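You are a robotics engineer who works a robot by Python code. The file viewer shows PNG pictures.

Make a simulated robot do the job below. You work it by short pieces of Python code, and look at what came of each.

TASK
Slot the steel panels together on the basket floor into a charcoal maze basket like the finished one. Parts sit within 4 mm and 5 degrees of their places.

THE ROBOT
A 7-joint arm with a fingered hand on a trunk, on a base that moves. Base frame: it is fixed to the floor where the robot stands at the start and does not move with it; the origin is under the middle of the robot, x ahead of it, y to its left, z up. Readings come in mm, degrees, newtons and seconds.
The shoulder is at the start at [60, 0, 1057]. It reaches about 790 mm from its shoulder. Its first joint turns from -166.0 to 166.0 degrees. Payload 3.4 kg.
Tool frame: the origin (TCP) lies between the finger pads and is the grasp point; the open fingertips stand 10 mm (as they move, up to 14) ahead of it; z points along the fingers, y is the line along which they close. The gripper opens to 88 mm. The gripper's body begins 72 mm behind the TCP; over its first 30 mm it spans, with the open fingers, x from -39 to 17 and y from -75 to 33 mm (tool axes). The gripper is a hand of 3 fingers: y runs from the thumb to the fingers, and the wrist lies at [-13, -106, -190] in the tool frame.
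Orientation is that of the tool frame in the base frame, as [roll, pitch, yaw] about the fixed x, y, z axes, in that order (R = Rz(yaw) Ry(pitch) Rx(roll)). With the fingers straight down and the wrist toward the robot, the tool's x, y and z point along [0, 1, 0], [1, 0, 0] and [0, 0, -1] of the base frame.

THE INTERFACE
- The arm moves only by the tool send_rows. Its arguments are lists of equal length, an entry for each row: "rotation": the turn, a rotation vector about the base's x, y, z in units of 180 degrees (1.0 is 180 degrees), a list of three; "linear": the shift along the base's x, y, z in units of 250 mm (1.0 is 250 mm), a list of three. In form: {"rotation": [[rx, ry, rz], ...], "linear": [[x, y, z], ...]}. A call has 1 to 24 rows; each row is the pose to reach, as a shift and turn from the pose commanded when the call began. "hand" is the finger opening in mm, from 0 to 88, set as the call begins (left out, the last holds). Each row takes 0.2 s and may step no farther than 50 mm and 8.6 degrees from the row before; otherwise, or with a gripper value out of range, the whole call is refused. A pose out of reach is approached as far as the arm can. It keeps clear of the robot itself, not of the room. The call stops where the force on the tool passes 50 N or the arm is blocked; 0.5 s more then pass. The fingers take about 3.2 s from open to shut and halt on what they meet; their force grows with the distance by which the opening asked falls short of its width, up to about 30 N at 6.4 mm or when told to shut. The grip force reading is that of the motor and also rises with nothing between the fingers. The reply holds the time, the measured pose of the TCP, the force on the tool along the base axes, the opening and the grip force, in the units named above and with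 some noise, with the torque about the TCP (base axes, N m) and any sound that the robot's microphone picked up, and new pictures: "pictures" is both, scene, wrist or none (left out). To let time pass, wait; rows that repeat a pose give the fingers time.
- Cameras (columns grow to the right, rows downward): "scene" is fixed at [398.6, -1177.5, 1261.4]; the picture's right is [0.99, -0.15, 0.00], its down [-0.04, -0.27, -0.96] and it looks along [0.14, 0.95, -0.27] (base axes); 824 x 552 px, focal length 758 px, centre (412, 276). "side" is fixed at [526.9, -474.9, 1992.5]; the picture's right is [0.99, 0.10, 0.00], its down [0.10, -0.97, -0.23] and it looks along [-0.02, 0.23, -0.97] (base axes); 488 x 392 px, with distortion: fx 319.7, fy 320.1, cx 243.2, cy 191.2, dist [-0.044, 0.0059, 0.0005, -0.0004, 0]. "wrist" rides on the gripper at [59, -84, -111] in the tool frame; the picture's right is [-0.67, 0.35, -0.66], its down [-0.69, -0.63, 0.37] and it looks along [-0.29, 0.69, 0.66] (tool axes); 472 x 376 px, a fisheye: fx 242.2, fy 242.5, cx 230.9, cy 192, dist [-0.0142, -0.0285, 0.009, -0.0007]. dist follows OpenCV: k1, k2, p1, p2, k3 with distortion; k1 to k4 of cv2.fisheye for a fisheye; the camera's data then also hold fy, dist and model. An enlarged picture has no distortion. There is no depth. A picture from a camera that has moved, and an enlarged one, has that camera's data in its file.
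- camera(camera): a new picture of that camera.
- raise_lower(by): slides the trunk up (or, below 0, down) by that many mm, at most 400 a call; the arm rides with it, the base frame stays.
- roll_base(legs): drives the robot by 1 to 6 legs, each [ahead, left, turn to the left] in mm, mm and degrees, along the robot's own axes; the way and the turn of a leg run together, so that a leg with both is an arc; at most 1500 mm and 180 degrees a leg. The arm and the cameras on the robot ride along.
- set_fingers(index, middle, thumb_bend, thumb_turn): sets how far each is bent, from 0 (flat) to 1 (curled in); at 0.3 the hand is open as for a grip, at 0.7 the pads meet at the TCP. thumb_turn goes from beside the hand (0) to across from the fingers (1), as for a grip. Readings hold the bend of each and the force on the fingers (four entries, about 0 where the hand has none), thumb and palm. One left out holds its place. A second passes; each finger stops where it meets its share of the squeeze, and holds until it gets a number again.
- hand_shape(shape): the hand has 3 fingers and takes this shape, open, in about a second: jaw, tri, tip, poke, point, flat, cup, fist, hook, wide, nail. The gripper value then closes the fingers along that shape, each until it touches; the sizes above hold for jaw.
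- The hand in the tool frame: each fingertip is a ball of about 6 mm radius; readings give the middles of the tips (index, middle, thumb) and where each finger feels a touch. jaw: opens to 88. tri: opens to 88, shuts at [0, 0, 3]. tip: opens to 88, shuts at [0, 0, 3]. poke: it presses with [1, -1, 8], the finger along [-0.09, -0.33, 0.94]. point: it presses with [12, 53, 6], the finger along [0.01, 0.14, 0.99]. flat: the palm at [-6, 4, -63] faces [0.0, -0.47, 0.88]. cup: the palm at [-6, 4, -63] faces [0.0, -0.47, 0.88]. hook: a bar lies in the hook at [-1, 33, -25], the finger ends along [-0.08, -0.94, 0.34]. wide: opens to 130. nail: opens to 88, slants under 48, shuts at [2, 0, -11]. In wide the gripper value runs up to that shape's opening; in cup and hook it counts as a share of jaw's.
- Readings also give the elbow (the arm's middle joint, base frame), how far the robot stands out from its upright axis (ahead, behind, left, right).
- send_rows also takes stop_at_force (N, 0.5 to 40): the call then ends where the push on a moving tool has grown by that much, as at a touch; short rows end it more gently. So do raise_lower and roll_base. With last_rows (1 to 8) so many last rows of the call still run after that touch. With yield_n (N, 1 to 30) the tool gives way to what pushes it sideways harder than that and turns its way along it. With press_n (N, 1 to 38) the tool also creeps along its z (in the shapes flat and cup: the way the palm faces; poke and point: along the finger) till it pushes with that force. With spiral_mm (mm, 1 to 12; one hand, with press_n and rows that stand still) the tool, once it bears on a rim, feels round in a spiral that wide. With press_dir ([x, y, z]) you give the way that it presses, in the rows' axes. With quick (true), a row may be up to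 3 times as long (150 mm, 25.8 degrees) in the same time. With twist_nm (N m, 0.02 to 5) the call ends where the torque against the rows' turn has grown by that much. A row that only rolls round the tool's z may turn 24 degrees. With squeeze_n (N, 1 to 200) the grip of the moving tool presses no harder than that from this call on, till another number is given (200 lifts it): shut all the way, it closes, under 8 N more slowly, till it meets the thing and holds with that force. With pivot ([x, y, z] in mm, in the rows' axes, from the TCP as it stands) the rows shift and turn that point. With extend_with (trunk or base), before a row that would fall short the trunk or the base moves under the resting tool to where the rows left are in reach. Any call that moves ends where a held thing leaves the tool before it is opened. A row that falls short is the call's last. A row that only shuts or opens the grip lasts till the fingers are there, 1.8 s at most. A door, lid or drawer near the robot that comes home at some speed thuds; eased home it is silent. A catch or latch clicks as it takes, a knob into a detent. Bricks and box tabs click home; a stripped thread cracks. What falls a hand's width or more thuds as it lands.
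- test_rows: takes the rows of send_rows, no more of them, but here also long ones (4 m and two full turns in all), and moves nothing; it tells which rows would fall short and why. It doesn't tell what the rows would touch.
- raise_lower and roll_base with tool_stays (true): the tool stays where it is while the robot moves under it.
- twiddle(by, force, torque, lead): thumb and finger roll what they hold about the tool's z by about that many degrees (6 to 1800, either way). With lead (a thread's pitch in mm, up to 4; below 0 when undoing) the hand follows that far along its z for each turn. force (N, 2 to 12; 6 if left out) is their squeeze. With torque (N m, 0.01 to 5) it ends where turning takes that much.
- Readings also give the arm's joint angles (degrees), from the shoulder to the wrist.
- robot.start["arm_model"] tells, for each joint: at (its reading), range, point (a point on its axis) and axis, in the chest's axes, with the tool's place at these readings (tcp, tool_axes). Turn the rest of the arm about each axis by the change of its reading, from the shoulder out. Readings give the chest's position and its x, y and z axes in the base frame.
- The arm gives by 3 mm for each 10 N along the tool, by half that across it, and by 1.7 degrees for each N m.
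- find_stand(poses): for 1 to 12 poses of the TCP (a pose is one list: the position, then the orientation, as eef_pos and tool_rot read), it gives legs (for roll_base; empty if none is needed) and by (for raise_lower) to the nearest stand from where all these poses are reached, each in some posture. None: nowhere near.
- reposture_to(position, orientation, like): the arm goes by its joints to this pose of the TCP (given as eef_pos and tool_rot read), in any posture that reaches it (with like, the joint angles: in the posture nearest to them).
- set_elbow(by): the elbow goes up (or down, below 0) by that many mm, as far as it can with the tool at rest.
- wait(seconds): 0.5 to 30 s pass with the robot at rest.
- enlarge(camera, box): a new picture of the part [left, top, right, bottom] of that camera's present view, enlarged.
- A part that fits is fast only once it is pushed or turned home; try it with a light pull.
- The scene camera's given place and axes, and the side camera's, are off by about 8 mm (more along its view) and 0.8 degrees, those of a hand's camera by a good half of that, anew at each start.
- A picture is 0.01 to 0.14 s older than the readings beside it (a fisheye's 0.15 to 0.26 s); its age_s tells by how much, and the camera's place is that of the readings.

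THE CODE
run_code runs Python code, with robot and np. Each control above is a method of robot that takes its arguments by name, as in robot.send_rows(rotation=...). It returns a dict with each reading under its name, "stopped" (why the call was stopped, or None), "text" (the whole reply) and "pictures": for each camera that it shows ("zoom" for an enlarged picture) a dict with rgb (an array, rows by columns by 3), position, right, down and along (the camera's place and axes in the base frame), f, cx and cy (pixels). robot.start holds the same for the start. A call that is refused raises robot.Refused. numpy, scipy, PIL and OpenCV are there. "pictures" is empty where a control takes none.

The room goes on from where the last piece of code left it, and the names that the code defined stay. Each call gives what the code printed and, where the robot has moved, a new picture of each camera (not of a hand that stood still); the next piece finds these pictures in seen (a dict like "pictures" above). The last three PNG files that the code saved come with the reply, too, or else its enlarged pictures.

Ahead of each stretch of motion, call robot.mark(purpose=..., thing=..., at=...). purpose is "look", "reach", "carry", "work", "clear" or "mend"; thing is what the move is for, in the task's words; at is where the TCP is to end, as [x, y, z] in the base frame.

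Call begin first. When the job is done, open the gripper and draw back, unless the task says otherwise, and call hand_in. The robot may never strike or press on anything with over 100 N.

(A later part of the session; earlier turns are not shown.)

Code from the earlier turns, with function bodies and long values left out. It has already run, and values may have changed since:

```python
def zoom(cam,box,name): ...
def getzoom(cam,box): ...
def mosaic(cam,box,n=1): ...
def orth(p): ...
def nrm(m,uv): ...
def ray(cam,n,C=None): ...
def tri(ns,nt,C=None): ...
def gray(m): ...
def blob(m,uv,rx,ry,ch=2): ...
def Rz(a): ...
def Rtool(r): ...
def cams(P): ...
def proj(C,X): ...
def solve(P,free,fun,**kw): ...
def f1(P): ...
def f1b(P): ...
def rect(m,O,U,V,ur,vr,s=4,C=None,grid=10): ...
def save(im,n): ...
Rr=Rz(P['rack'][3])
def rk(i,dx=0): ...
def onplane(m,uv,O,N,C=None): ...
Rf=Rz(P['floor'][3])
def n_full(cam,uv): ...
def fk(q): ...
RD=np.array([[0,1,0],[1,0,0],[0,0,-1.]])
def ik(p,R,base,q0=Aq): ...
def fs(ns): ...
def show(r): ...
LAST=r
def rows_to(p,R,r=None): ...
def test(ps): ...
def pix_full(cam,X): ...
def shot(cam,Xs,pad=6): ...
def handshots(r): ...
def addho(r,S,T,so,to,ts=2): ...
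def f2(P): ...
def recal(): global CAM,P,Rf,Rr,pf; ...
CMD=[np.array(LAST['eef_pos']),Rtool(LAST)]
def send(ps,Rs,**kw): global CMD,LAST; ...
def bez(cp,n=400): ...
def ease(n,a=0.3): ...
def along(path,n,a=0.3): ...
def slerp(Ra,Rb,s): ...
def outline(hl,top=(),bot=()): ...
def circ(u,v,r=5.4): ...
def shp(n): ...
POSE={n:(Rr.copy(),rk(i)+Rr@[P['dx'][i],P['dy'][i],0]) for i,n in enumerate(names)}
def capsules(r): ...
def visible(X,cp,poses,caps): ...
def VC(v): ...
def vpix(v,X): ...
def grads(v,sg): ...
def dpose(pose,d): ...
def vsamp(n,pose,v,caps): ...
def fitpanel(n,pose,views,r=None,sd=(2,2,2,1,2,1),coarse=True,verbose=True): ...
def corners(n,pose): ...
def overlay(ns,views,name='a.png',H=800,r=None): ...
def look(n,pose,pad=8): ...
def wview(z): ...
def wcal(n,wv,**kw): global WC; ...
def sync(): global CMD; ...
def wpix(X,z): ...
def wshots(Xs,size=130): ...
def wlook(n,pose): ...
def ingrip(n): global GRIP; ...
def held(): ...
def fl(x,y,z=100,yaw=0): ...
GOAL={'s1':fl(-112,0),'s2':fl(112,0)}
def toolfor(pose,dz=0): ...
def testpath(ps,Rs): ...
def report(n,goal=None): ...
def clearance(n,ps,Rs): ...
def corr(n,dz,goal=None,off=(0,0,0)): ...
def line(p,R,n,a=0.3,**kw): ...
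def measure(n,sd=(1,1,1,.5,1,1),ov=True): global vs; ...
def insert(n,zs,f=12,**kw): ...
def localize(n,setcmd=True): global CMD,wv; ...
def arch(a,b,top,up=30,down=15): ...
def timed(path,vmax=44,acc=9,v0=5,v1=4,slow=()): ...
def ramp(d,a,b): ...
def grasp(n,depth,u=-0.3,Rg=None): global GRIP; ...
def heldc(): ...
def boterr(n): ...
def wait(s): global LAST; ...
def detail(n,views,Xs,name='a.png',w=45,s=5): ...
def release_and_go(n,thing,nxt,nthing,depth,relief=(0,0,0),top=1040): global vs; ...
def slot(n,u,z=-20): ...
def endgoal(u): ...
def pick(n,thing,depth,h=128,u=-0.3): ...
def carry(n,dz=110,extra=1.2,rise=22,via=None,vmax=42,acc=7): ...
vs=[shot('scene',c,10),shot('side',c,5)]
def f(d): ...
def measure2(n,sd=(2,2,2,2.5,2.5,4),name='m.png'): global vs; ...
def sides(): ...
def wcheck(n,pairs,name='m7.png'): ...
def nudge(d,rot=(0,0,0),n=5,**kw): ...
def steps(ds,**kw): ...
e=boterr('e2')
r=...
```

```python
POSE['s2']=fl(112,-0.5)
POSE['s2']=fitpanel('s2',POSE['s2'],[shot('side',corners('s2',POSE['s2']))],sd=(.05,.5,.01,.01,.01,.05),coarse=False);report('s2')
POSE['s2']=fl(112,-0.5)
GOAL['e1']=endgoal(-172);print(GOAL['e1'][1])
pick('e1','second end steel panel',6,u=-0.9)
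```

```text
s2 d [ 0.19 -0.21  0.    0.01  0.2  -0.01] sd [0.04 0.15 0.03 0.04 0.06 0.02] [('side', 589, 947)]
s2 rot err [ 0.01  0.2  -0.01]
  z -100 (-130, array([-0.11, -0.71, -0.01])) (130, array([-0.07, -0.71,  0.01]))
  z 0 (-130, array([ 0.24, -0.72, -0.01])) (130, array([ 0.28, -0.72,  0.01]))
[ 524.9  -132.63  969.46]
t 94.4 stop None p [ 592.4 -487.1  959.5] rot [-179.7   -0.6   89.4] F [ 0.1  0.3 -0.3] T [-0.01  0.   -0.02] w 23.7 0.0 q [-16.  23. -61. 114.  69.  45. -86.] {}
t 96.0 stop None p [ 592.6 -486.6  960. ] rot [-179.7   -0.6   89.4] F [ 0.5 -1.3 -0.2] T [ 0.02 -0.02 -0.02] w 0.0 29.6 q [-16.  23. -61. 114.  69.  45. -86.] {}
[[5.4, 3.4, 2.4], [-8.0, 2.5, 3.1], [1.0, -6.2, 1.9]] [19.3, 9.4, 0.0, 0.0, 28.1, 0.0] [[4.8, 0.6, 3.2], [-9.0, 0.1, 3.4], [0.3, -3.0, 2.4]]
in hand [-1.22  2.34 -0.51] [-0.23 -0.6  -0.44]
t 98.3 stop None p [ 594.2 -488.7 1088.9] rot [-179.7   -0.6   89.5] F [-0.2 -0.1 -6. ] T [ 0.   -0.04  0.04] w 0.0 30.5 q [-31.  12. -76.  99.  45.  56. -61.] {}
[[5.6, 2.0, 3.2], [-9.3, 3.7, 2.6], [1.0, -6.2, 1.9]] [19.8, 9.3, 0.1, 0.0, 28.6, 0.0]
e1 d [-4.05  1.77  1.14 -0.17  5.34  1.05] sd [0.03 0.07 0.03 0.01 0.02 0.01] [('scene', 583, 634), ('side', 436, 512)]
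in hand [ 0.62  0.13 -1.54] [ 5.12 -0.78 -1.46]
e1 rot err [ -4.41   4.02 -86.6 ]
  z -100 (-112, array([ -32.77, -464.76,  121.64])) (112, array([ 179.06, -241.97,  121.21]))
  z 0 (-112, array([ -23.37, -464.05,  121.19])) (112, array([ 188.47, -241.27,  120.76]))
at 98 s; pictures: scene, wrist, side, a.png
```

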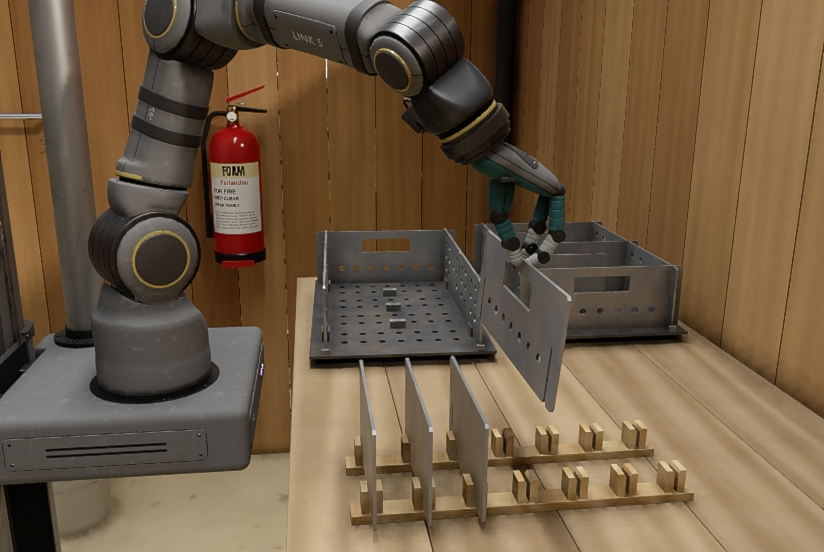

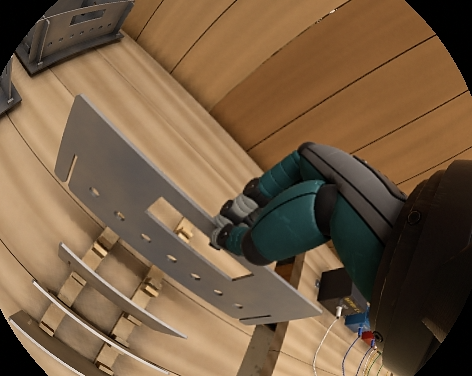

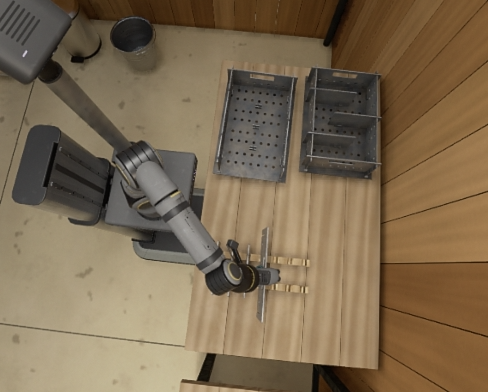

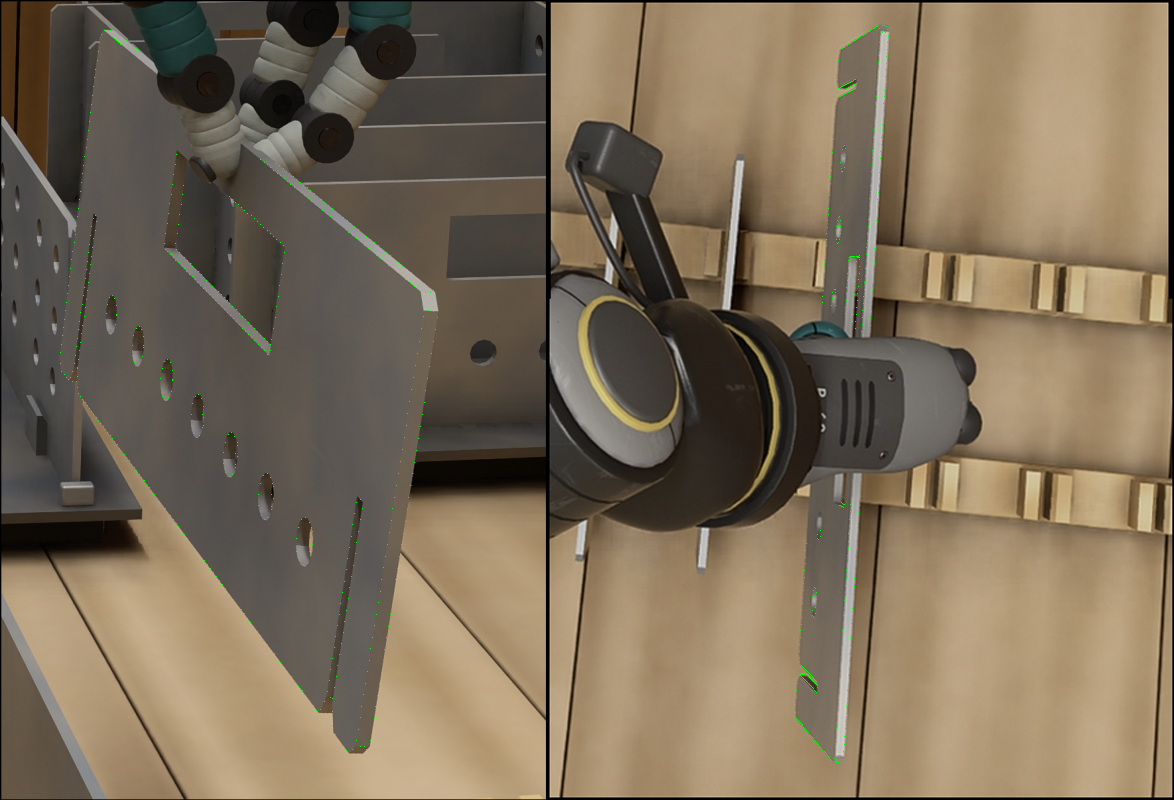

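```python
def carry(n,dz=108,extra=1.2,rise=15,via=None,vmax=42,acc=7,off=(0,0,0),name='n.png'):
    keep=POSE[n];POSE[n]=dpose(keep,np.array([0,0,0,0,extra,0.]));p,R=corr(n,dz,off=off);POSE[n]=keep
    a=CMD[0];m1=a+(p-a)*0.3+[0,0,rise] if via is None else np.array(via,float);m2=a+(p-a)*0.95+[0,0,rise]
    ps,d=timed(bez([a,m1,m2,p]),vmax=vmax,acc=acc,v0=3,v1=2)
    x=np.minimum(1,np.arange(1,len(ps)+1)/(len(ps)-1));Rs=slerp(CMD[1],R,x*x*(3-2*x));print(len(ps))
    sh=np.array(LAST['eef_pos'])-CMD[0]
    if testpath(ps,Rs) and clearance(n,ps+sh,Rs)>5:
        r=send(ps,Rs);print(r['fingertips'])
        measure2(n,sd=(2,2,2,1,1.5,1.5),name=name)
carry('e1',extra=0.7,vmax=26,acc=4,off=(-6,0,0),name='n1.png')
wcheck('e1',[('s1',-172),('s2',-172)],name='n2.png')
```

```text
20
every row is in reach max step 25.2
clear [46. 45. 42. 40. 40. 40. 42. 46. 55. 69. 74. 58. 45. 32. 24. 17. 14. 11.  9.  7.]
t 103.5 stop None p [ 518.3 -132.5 1075. ] rot [174.2  -0.4 176.5] F [ 0.4  0.2 -6. ] T [-0.02  0.03  0.05] w 0.0 30.1 q [-74. -10. -65. 112.  36.  67. -91.] {}
[[5.6, 2.0, 3.2], [-9.3, 3.7, 2.6], [1.0, -6.2, 1.9]]
e1 d [-1.22 -2.31  0.06  0.34  2.3   0.62] sd [0.06 0.03 0.03 0.02 0.08 0.03] [('scene', 565, 771), ('side', 252, 315)]
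e1 d [-0. -0.  0.  0.  0.  0.] sd [0.06 0.03 0.02 0.02 0.08 0.03] [('scene', 565, 771), ('side', 251, 315)]
in hand [-1.82 -0.21 -1.65] [ 7.42 -0.44 -2.05]
e1 rot err [-1.62 -0.12  0.88]
  z -100 (-112, array([ -4.55,  -1.65, 107.41])) (112, array([ -4.54,  -5.08, 106.95]))
  z 0 (-112, array([ -4.78,   1.17, 107.37])) (112, array([ -4.77,  -2.25, 106.91]))
e1 d [-0.6  -0.06  1.5  -0.13 -0.49 -0.1 ] sd [0.03 0.04 0.04 0.02 0.02 0.01] [('wrist', 259, 287), ('wrist', 312, 342), ('wrist', 263, 272), ('wrist', 263, 268), ('wrist', 121, 122), ('wrist', 140, 144)]
s1 d [-0.84 -3.09 -0.79 -0.7   0.22  0.  ] sd [0.26 0.45 1.58 0.15 0.07 0.04] [('wrist', 163, 178)]
s1 slot by hand cam minus fixed [-0.74 -2.83  1.3 ]
s2 d [-1.55 -2.82 -1.57 -0.63  0.15  0.  ] sd [0.58 0.27 0.97 0.09 0.13 0.03] [('wrist', 186, 211)]
s2 slot by hand cam minus fixed [-1.5  -2.59  0.32]
at 104 s; pictures: scene, wrist, side, n1.png, n2.png
```

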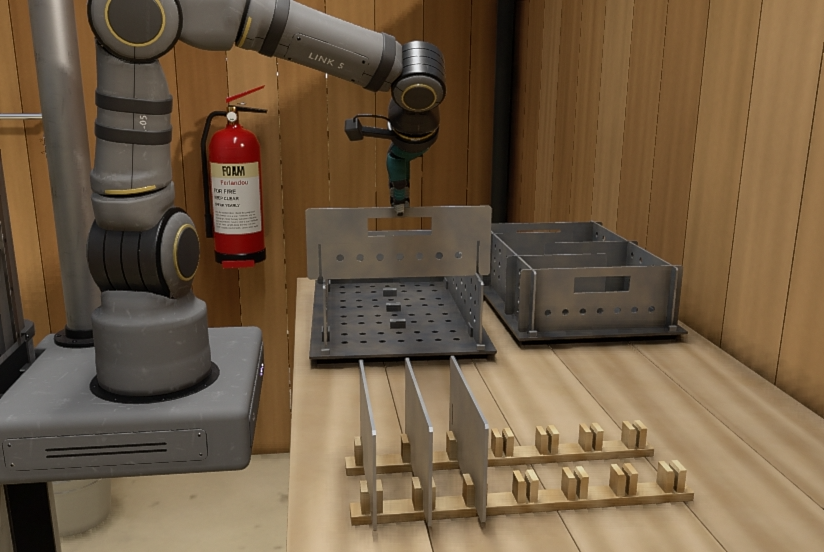

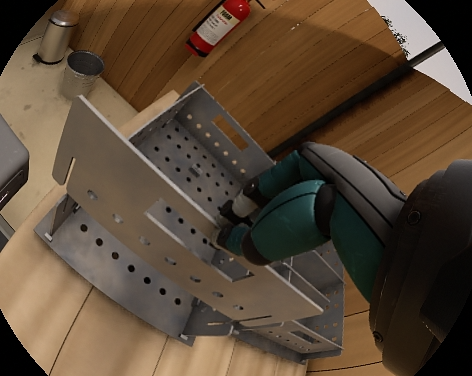

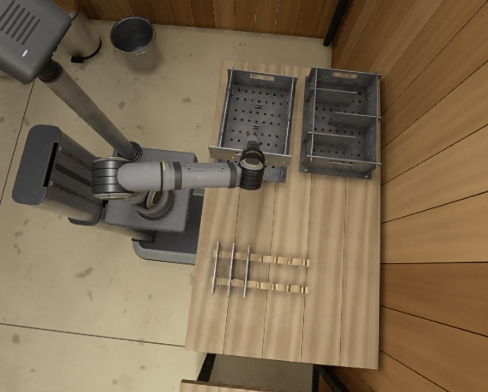

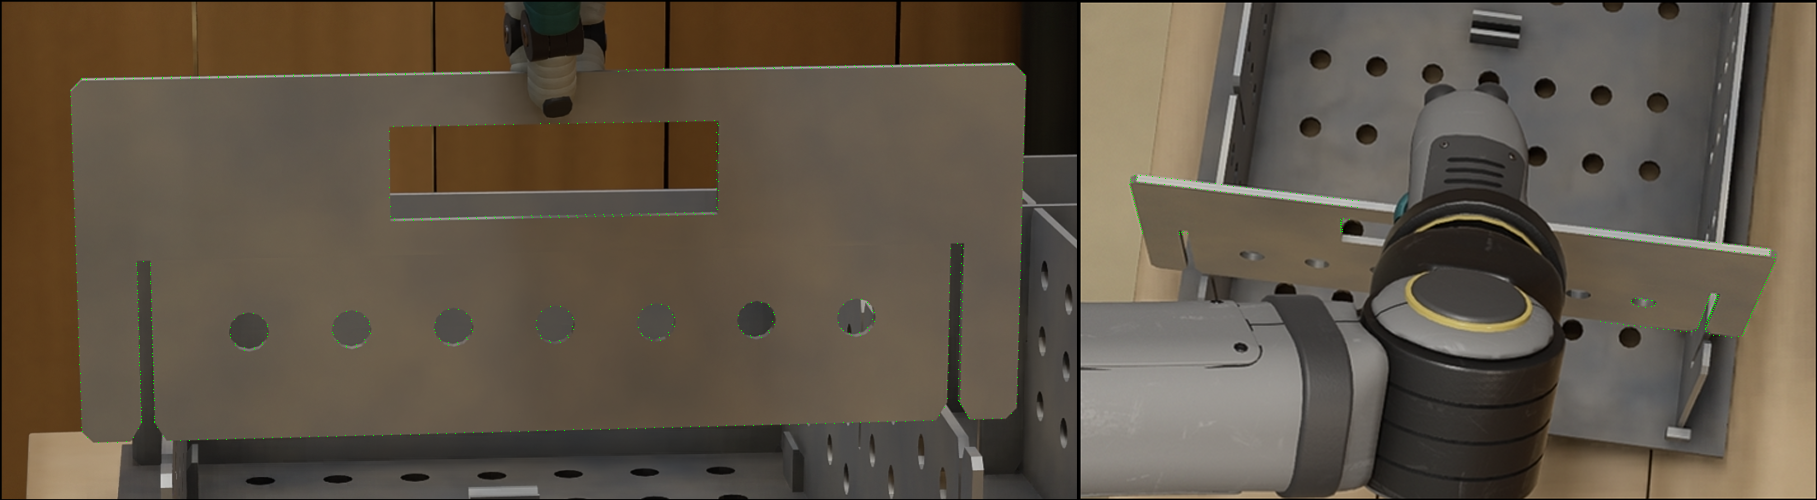

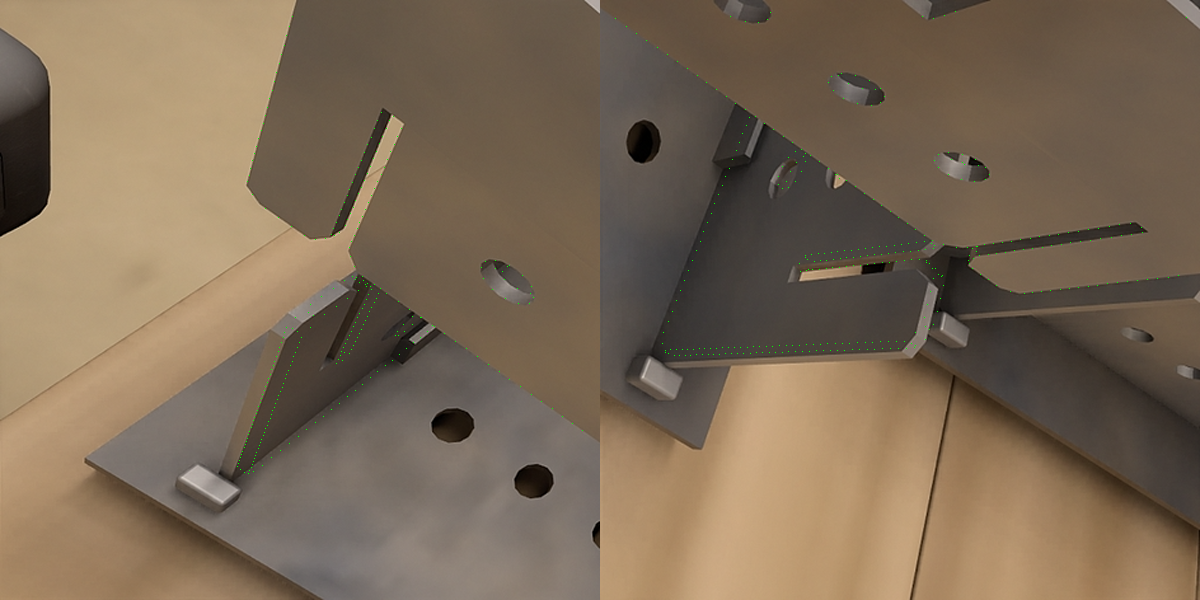

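```python
wait(0.7)
measure2('e1',sd=(1,1,1,1,1.5,1.5),name='n1.png')
wcheck('e1',[('s1',-172),('s2',-172)],name='n2.png')
```

```text
t 104.2 stop None p [ 518.3 -132.3 1075. ] rot [174.2  -0.4 176.5] F [-0.7  0.4 -5.5] T [0.   0.   0.03] w 0.0 30.2 q [-74. -10. -65. 112.  36.  67. -91.] {}
e1 d [-0.08  0.1   0.02  0.11 -0.17 -0.02] sd [0.06 0.03 0.03 0.02 0.08 0.03] [('scene', 572, 771), ('side', 238, 315)]
e1 d [ 0.  0. -0.  0.  0.  0.] sd [0.06 0.03 0.03 0.02 0.08 0.03] [('scene', 572, 771), ('side', 238, 315)]
in hand [-1.76 -0.35 -1.69] [ 7.26 -0.33 -2.02]
e1 rot err [-1.45 -0.01  0.85]
  z -100 (-112, array([ -4.82,  -1.34, 107.21])) (112, array([ -4.81,  -4.66, 107.19]))
  z 0 (-112, array([ -4.85,   1.18, 107.18])) (112, array([ -4.84,  -2.13, 107.16]))
e1 d [-0.36 -0.04  1.51  0.35 -0.41  0.05] sd [0.03 0.04 0.04 0.02 0.02 0.01] [('wrist', 262, 290), ('wrist', 317, 343), ('wrist', 266, 273), ('wrist', 263, 266), ('wrist', 120, 121), ('wrist', 139, 143)]
s1 d [ 0.78 -1.79 -0.35 -0.58 -0.2   0.  ] sd [0.24 0.46 1.63 0.16 0.07 0.03] [('wrist', 162, 177)]
s1 slot by hand cam minus fixed [ 0.71 -1.58  1.37]
s2 d [ 0.18 -1.48 -0.84 -0.56 -0.28 -0.  ] sd [0.58 0.27 0.95 0.09 0.13 0.03] [('wrist', 186, 209)]
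s2 slot by hand cam minus fixed [ 0.07 -1.28  0.84]
at 104 s; pictures: scene, wrist, side, n1.png, n2.png
```

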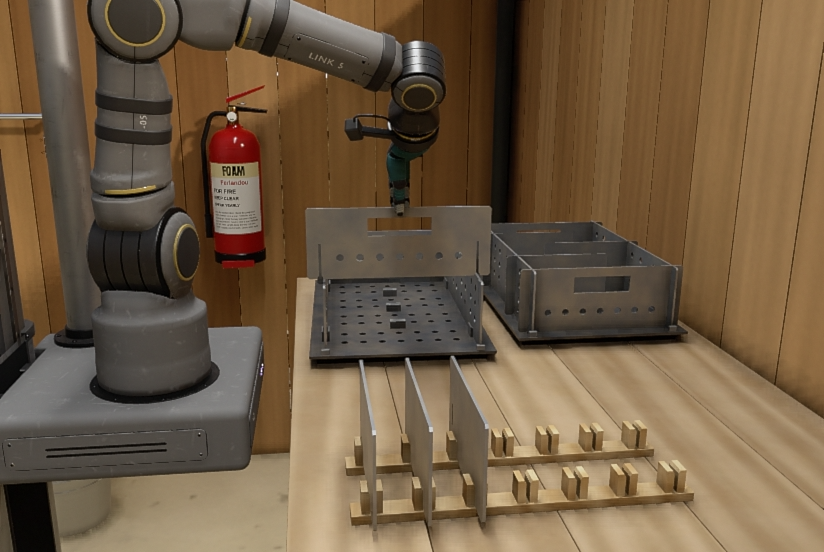

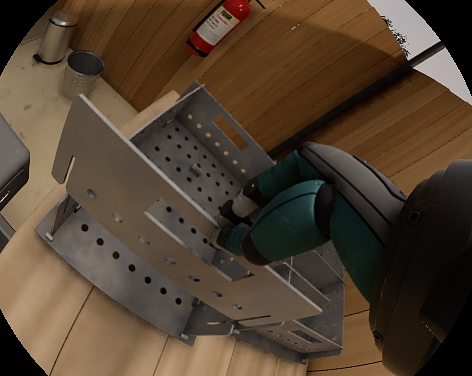

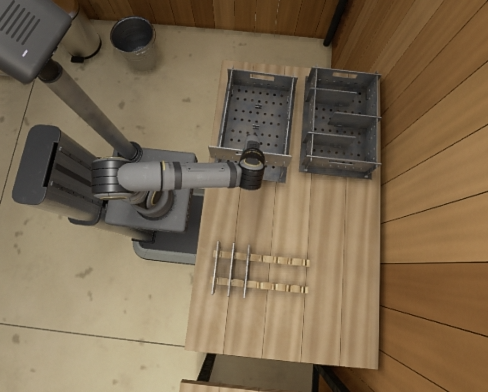

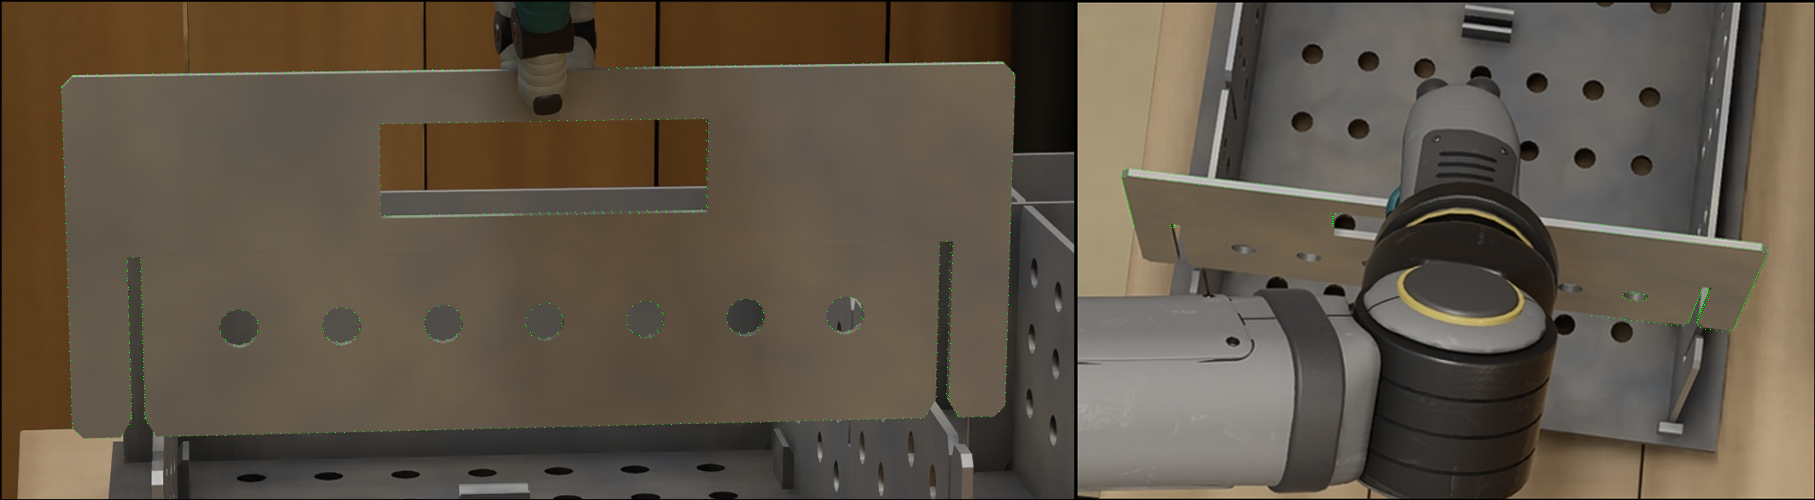

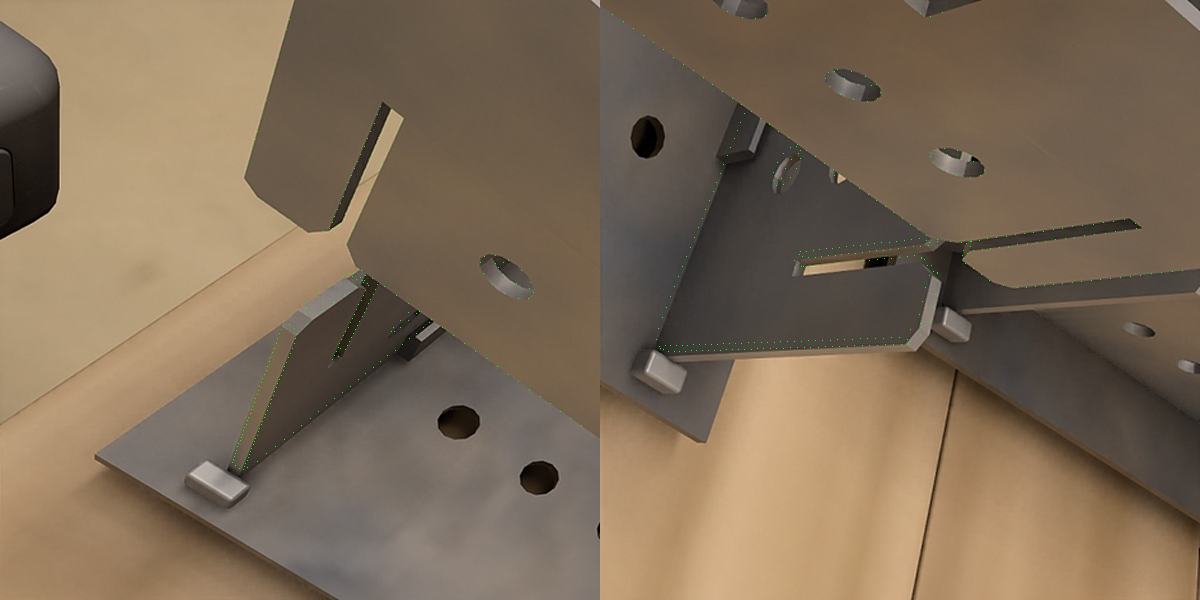

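```python
def wrel(n,trip,name='w.png'):
    wv=wlook(n,POSE[n]);wz=wshots([slot(m,u,-12) for m,u,_ in trip],size=85)
    pw=fitpanel(n,POSE[n],wv+wz,sd=(2,2,2,.5,.5,.5),verbose=False);Q=POSE[n][0]@pw[0].T
    Rc,pc=wv[0]['C'];C=(Rc@Q.T,Q@(pc-pw[1])+POSE[n][1]);out=[]
    for w in wz: w['C']=C
    for (m,u,un),w in zip(trip,wz):
        q=fitpanel(m,POSE[m],[w],sd=(1,1,1,.1,.1,.1))
        e=q[0].T@(POSE[n][0]@[0,un,-100]+POSE[n][1]-q[1])-[0,u,0];t=q[0].T@(POSE[n][0]@[0,un,0]+POSE[n][1]-q[1])-[0,u,100]
        print('  HANDCAM',n,'bottom vs',m,'slot',e,'top',t);out.append(e)
    save(np.clip(np.hstack([w['rgb'] for w in wz])*1.5,0,255).astype(np.uint8),name)
    return np.array(out)
TR={'e1':[('s2',-172,-112),('s1',-172,112)]}
r=nudge((-1.5,0.6,-5.7),(0.8,0,-0.8),6)
measure2('e1',sd=(1,1,1,1,1.5,1.5),name='n3.png');e=wrel('e1',TR['e1'],'n3.png')
if np.abs(e[:,1]-0.4).max()<2.0:
    r=nudge((0,0.3-e[:,1].mean(),-13),n=5,stop_at_force=4)
    measure2('e1',sd=(1,1,1,1,1.5,1.5),name='n4.png');e=wrel('e1',TR['e1'],'n3.png')
```

```text
t 105.8 stop None p [ 517.5 -129.9 1068.8] rot [173.2  -0.4 175.4] F [ 0.3 -0.3 -4.9] T [ 0.02  0.01 -0.01] w 0.0 29.9 q [-74. -11. -64. 114.  37.  65. -92.] {}
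e1 d [-0.92  0.17  0.26 -0.1   0.36 -0.06] sd [0.06 0.03 0.03 0.02 0.08 0.03] [('scene', 564, 762), ('side', 276, 349)]
e1 d [ 0. -0.  0.  0.  0.  0.] sd [0.06 0.03 0.03 0.02 0.08 0.03] [('scene', 564, 762), ('side', 276, 349)]
in hand [-1.57 -1.11 -2.05] [ 7.62 -0.44 -1.96]
e1 rot err [-0.81 -0.13 -0.32]
  z -100 (-112, array([ -5.74,  -1.  , 101.51])) (112, array([ -5.73,   0.24, 100.97]))
  z 0 (-112, array([ -5.97,   0.42, 101.5 ])) (112, array([ -5.96,   1.66, 100.96]))
s2 d [ 0.26 -2.55 -1.76 -0.7   0.06 -0.28] sd [0.72 0.31 0.99 0.09 0.13 0.25] [('wrist', 182, 208)]
  HANDCAM e1 bottom vs s2 slot [-5.03  1.26  1.19] top [-5.37  1.46  1.19]
s1 d [ 0.65 -1.74 -0.18 -0.76  0.11 -0.22] sd [0.45 0.54 1.7  0.15 0.07 0.17] [('wrist', 170, 184)]
  HANDCAM e1 bottom vs s1 slot [-5.93  1.71 -1.09] top [-6.4   1.87 -1.09]
t 107.1 stop None p [ 518.1 -131.1 1056.9] rot [173.2  -0.4 175.5] F [ 0.  -0.1 -5.5] T [ 0.03  0.   -0.02] w 0.0 30.3 q [-74.  -9. -66. 116.  39.  64. -95.] {}
e1 d [ 0.52  0.8  -0.7  -0.24 -0.35  0.  ] sd [0.06 0.03 0.03 0.02 0.08 0.03] [('scene', 506, 759), ('side', 272, 341)]
e1 d [ 0.  0. -0. -0. -0.  0.] sd [0.06 0.03 0.03 0.02 0.08 0.03] [('scene', 506, 759), ('side', 272, 341)]
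in hand [-0.68 -0.84 -1.3 ] [ 7.26 -0.67 -1.98]
e1 rot err [-0.47 -0.38 -0.21]
  z -100 (-112, array([-5.54, -0.97, 89.37])) (112, array([-5.53, -0.14, 87.88]))
  z 0 (-112, array([-6.2 , -0.15, 89.37])) (112, array([-6.19,  0.68, 87.87]))
s2 d [-0.62 -0.84 -2.06 -0.28 -0.17 -0.03] sd [0.82 0.36 1.12 0.1  0.16 0.22] [('wrist', 165, 185)]
  HANDCAM e1 bottom vs s2 slot [-4.66 -0.18 -9.4 ] top [-5.02  0.14 -9.4 ]
s1 d [-0.22 -1.14 -1.15 -0.28 -0.09  0.06] sd [0.51 0.7  2.18 0.19 0.08 0.2 ] [('wrist', 147, 163)]
  HANDCAM e1 bottom vs s1 slot [ -5.64   0.98 -11.79] top [ -6.19   1.36 -11.79]
at 107 s; pictures: scene, wrist, side, n4.png, n3.png
```

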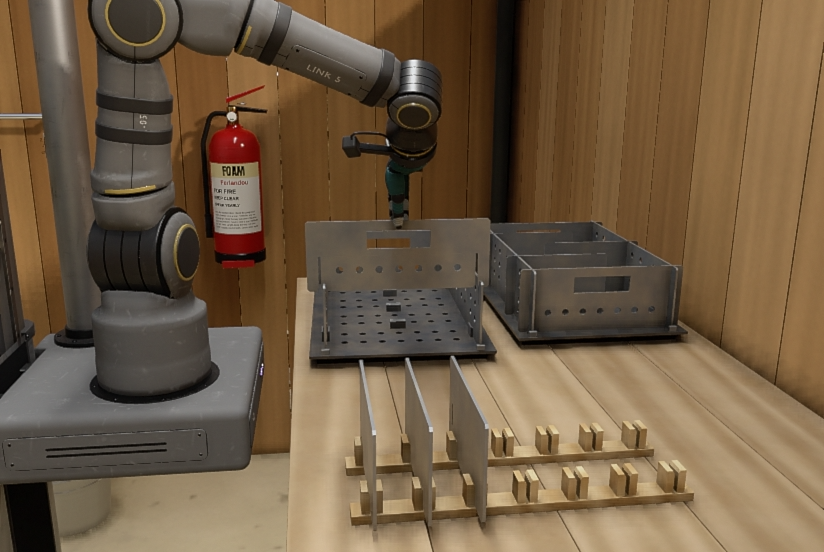

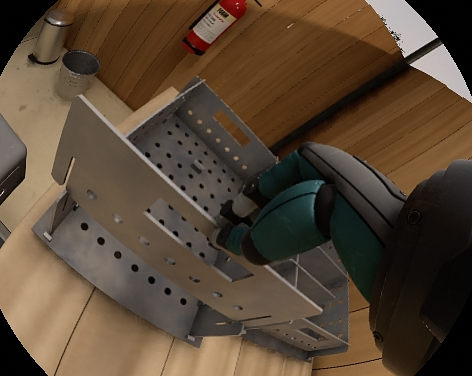

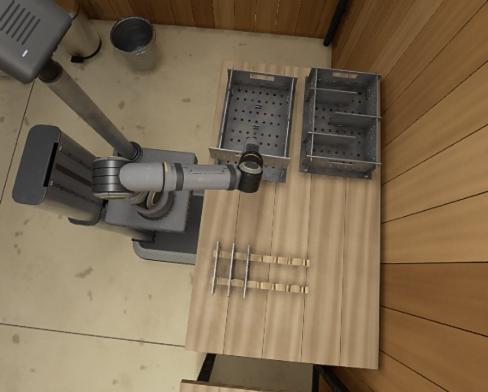

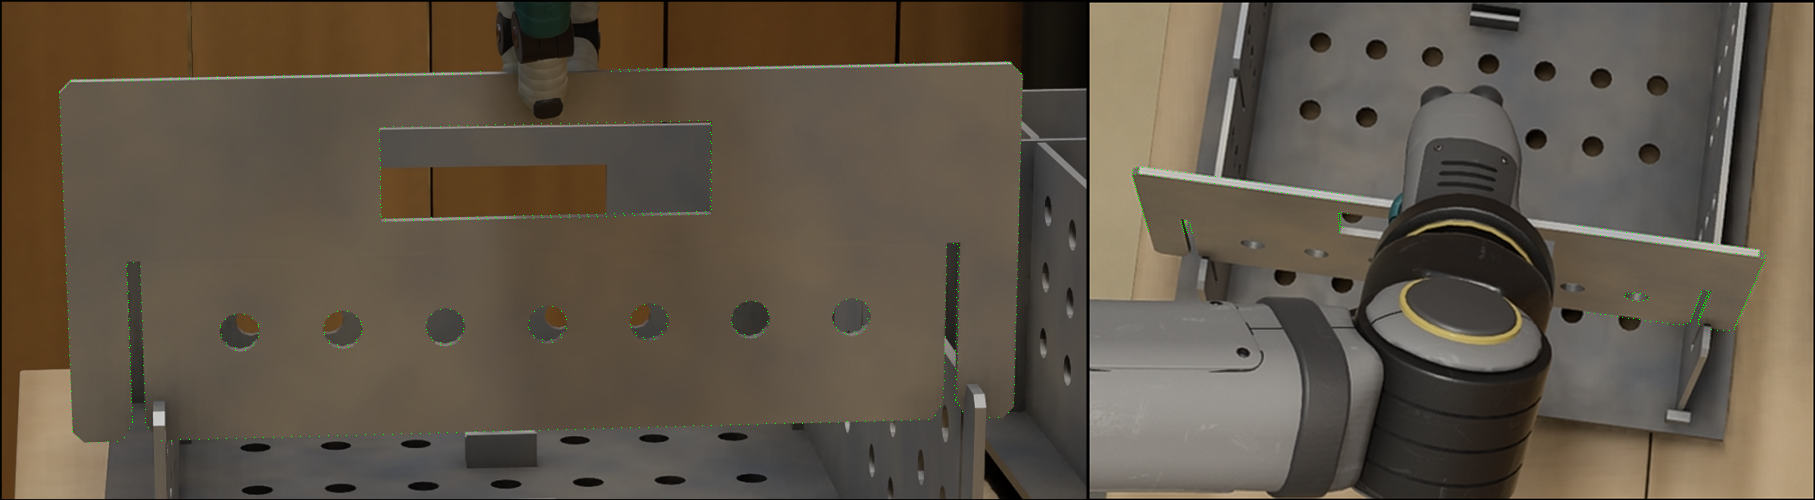

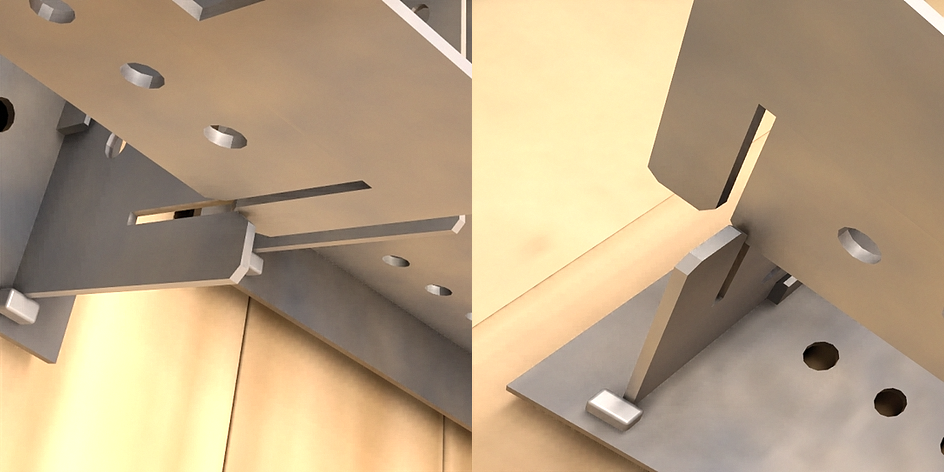

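```python
r=nudge((4.8,-0.2,-35),n=9,stop_at_force=4)
measure2('e1',sd=(1,1,1,1,1,1),name='n5.png')
e=boterr('e1')
if not r['stopped'] and np.abs(e[:,:2]).max()<2.6:
    dx=-e[:,0].mean();top=Rf.T@(POSE['e1'][1]-GOAL['e1'][1]);h=e[:,2].mean()+2.2
    ds=[(dx*0.8,0,-1.5),(dx,0,-4.5),(dx,0,-8),(dx,0,-12)]+[(dx+(-top[0]-dx)*min(1,2*s),-top[1]*0.5*s,-12-(h-12)*s) for s in (0.11,0.23,0.35,0.47,0.59,0.71,0.82,0.91,0.97,1)]
    r=steps(ds,stop_at_force=8)
    measure2('e1',sd=(1,1,1.5,1,1,1),name='n5.png')
```

```text
t 109.4 stop None p [ 523.6 -131.1 1020.1] rot [173.2  -0.4 175.5] F [ 0.5  0.  -5.1] T [ 0.02 -0.01  0.02] w 0.0 29.7 q [ -75.    1.  -71.  119.   50.   65. -107.] {}
e1 d [-0.75 -0.04  0.49  0.05  0.25 -0.25] sd [0.06 0.03 0.03 0.02 0.08 0.04] [('scene', 531, 717), ('side', 243, 264)]
e1 d [ 0.  0. -0.  0.  0. -0.] sd [0.06 0.03 0.03 0.02 0.08 0.04] [('scene', 531, 717), ('side', 243, 264)]
in hand [-0.76 -1.42 -1.87] [ 7.52 -0.64 -1.73]
e1 rot err [-0.72 -0.33 -0.47]
  z -100 (-112, array([-0.09, -2.35, 52.98])) (112, array([-0.07, -0.54, 51.67]))
  z 0 (-112, array([-0.66, -1.09, 52.97])) (112, array([-0.64,  0.72, 51.66]))
t 112.5 stop None p [ 525.  -132.3  967.8] rot [173.2  -0.4 175.5] F [ 1.5  0.5 -3.5] T [0.   0.03 0.01] w 0.0 30.6 q [ -69.   16.  -70.  123.   66.   69. -122.] {}
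e1 d [ 1.19  1.14  0.01  0.32 -0.58  0.44] sd [0.13 0.04 0.04 0.03 0.08 0.08] [('scene', 597, 715), ('side', 145, 168)]
e1 d [ 0.  0. -0. -0.  0. -0.] sd [0.13 0.04 0.04 0.03 0.08 0.08] [('scene', 598, 715), ('side', 144, 168)]
in hand [ 0.29 -0.47 -1.73] [ 6.95 -0.29 -2.15]
e1 rot err [-0.14 -0.01 -0.03]
  z -100 (-112, array([-0.2 , -0.62,  0.02])) (112, array([-0.2 , -0.52, -0.02]))
  z 0 (-112, array([-0.22, -0.38,  0.02])) (112, array([-0.22, -0.28, -0.02]))
at 113 s; pictures: scene, wrist, side, n5.png
```

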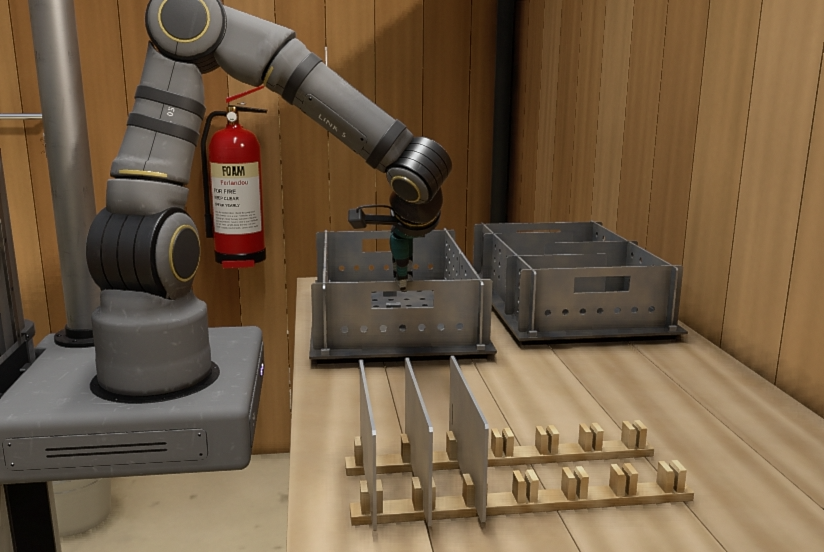

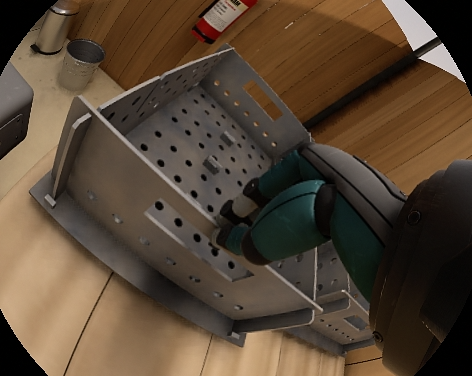

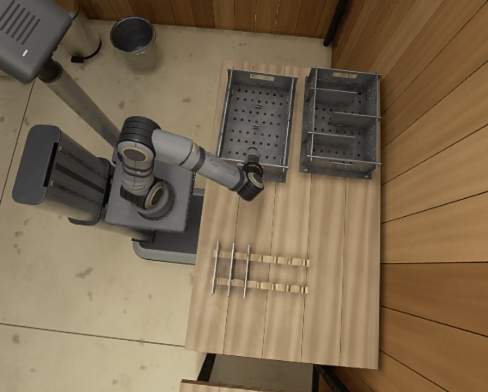

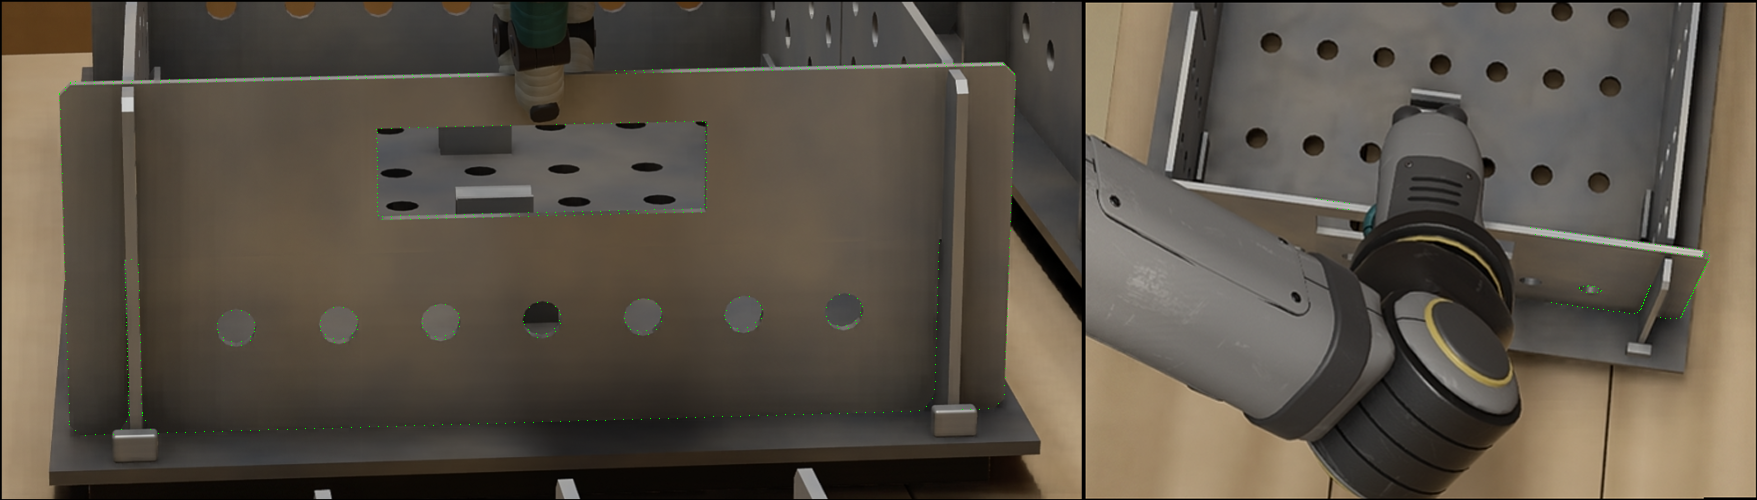

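```python
def release_and_go(n,thing,nxt,nthing,depth,relief=(0,0,0),top=1035,vmax=46,up=25):
    global vs
    robot.mark(purpose='clear',thing=thing,at=(CMD[0]+[0,0,40]).tolist())
    r=send([CMD[0]+Rf@np.array(relief,float)],[CMD[1]],hand=24)
    if r['gripper_width']<15: print('not open');return False
    localize(n)
    tgt=POSE[nxt][1]+[-1,2,26]
    ps,d=timed(arch(CMD[0],tgt,top,up,5),vmax=vmax,acc=11);Rs=slerp(CMD[1],Rr@RD,ramp(d,up+5,d[-1]-5));print(len(ps))
    if testpath(ps,Rs):
        robot.mark(purpose='reach',thing=nthing,at=(POSE[nxt][1]+[0,0,-depth]).tolist())
        r=send(ps,Rs)
        localize(nxt);print(POSE[nxt][1])
        return not r['stopped']
release_and_go('e1','second end steel panel','b3','first baffle steel panel',15,relief=(0.2,0,-0.8),vmax=36)
GOAL['b3']=fl(-45,86.1,yaw=90);GOAL['b2']=fl(-45,-85.9,yaw=90);GOAL['b1']=fl(45,-0.3,yaw=-90)
print('bfar',test([([545,-488,945],0),([545,-488,1075],0),([490,127,1075],88),([490,127,950],88)]))
```

```text
t 113.9 stop None p [ 523.2 -129.7  964. ] rot [173.2  -0.4 175.5] F [-0.2  0.4 -0.3] T [0.   0.01 0.  ] w 24.0 0.1 q [ -68.   16.  -70.  123.   66.   69. -122.] {}
e1 d [-1.96  0.37  2.82  0.13 -0.   -0.05] sd [0.04 0.04 0.05 0.03 0.03 0.02] [('wrist', 135, 175), ('wrist', 209, 254), ('wrist', 235, 256), ('wrist', 182, 204)]
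true tool [ 522.69 -128.71  962.66] [173.16  -0.2  175.4 ] minus cmd [-2.05  4.85  2.19] [-0.07 -0.05 -0.34] minus reading [-0.51  0.99 -1.34]
14
every row is in reach max step 35.4
t 117.5 stop None p [ 545.  -488.6  990.1] rot [180.   -0.5  90. ] F [ 0.  -0.6  0.4] T [0.   0.01 0.01] w 24.3 0.0 q [ -62.  -11. -101.  120.   26.   33.  -61.] {}
b3 d [-1.12 -0.03  2.11  0.02  0.13  0.06] sd [0.06 0.05 0.1  0.05 0.02 0.03] [('wrist', 123, 126), ('wrist', 135, 139), ('wrist', 203, 224), ('wrist', 185, 203)]
true tool [ 548.5  -487.88  986.62] [179.81  -0.39  89.99] minus cmd [ 4.59 -2.27  0.15] [ 0.39 -0.19  0.13] minus reading [ 3.5   0.72 -3.48]
[ 544.92 -487.61  960.48]
bfar every row is in reach
fingertips at the last pose, as now bent (base frame): [[485.0, 145.0, 945.0], [499.0, 145.0, 946.0], [489.0, 108.0, 948.0]]
at 118 s; pictures: scene, wrist, side, 528_zoom.png, 529_zoom.png, 530_zoom.png
```

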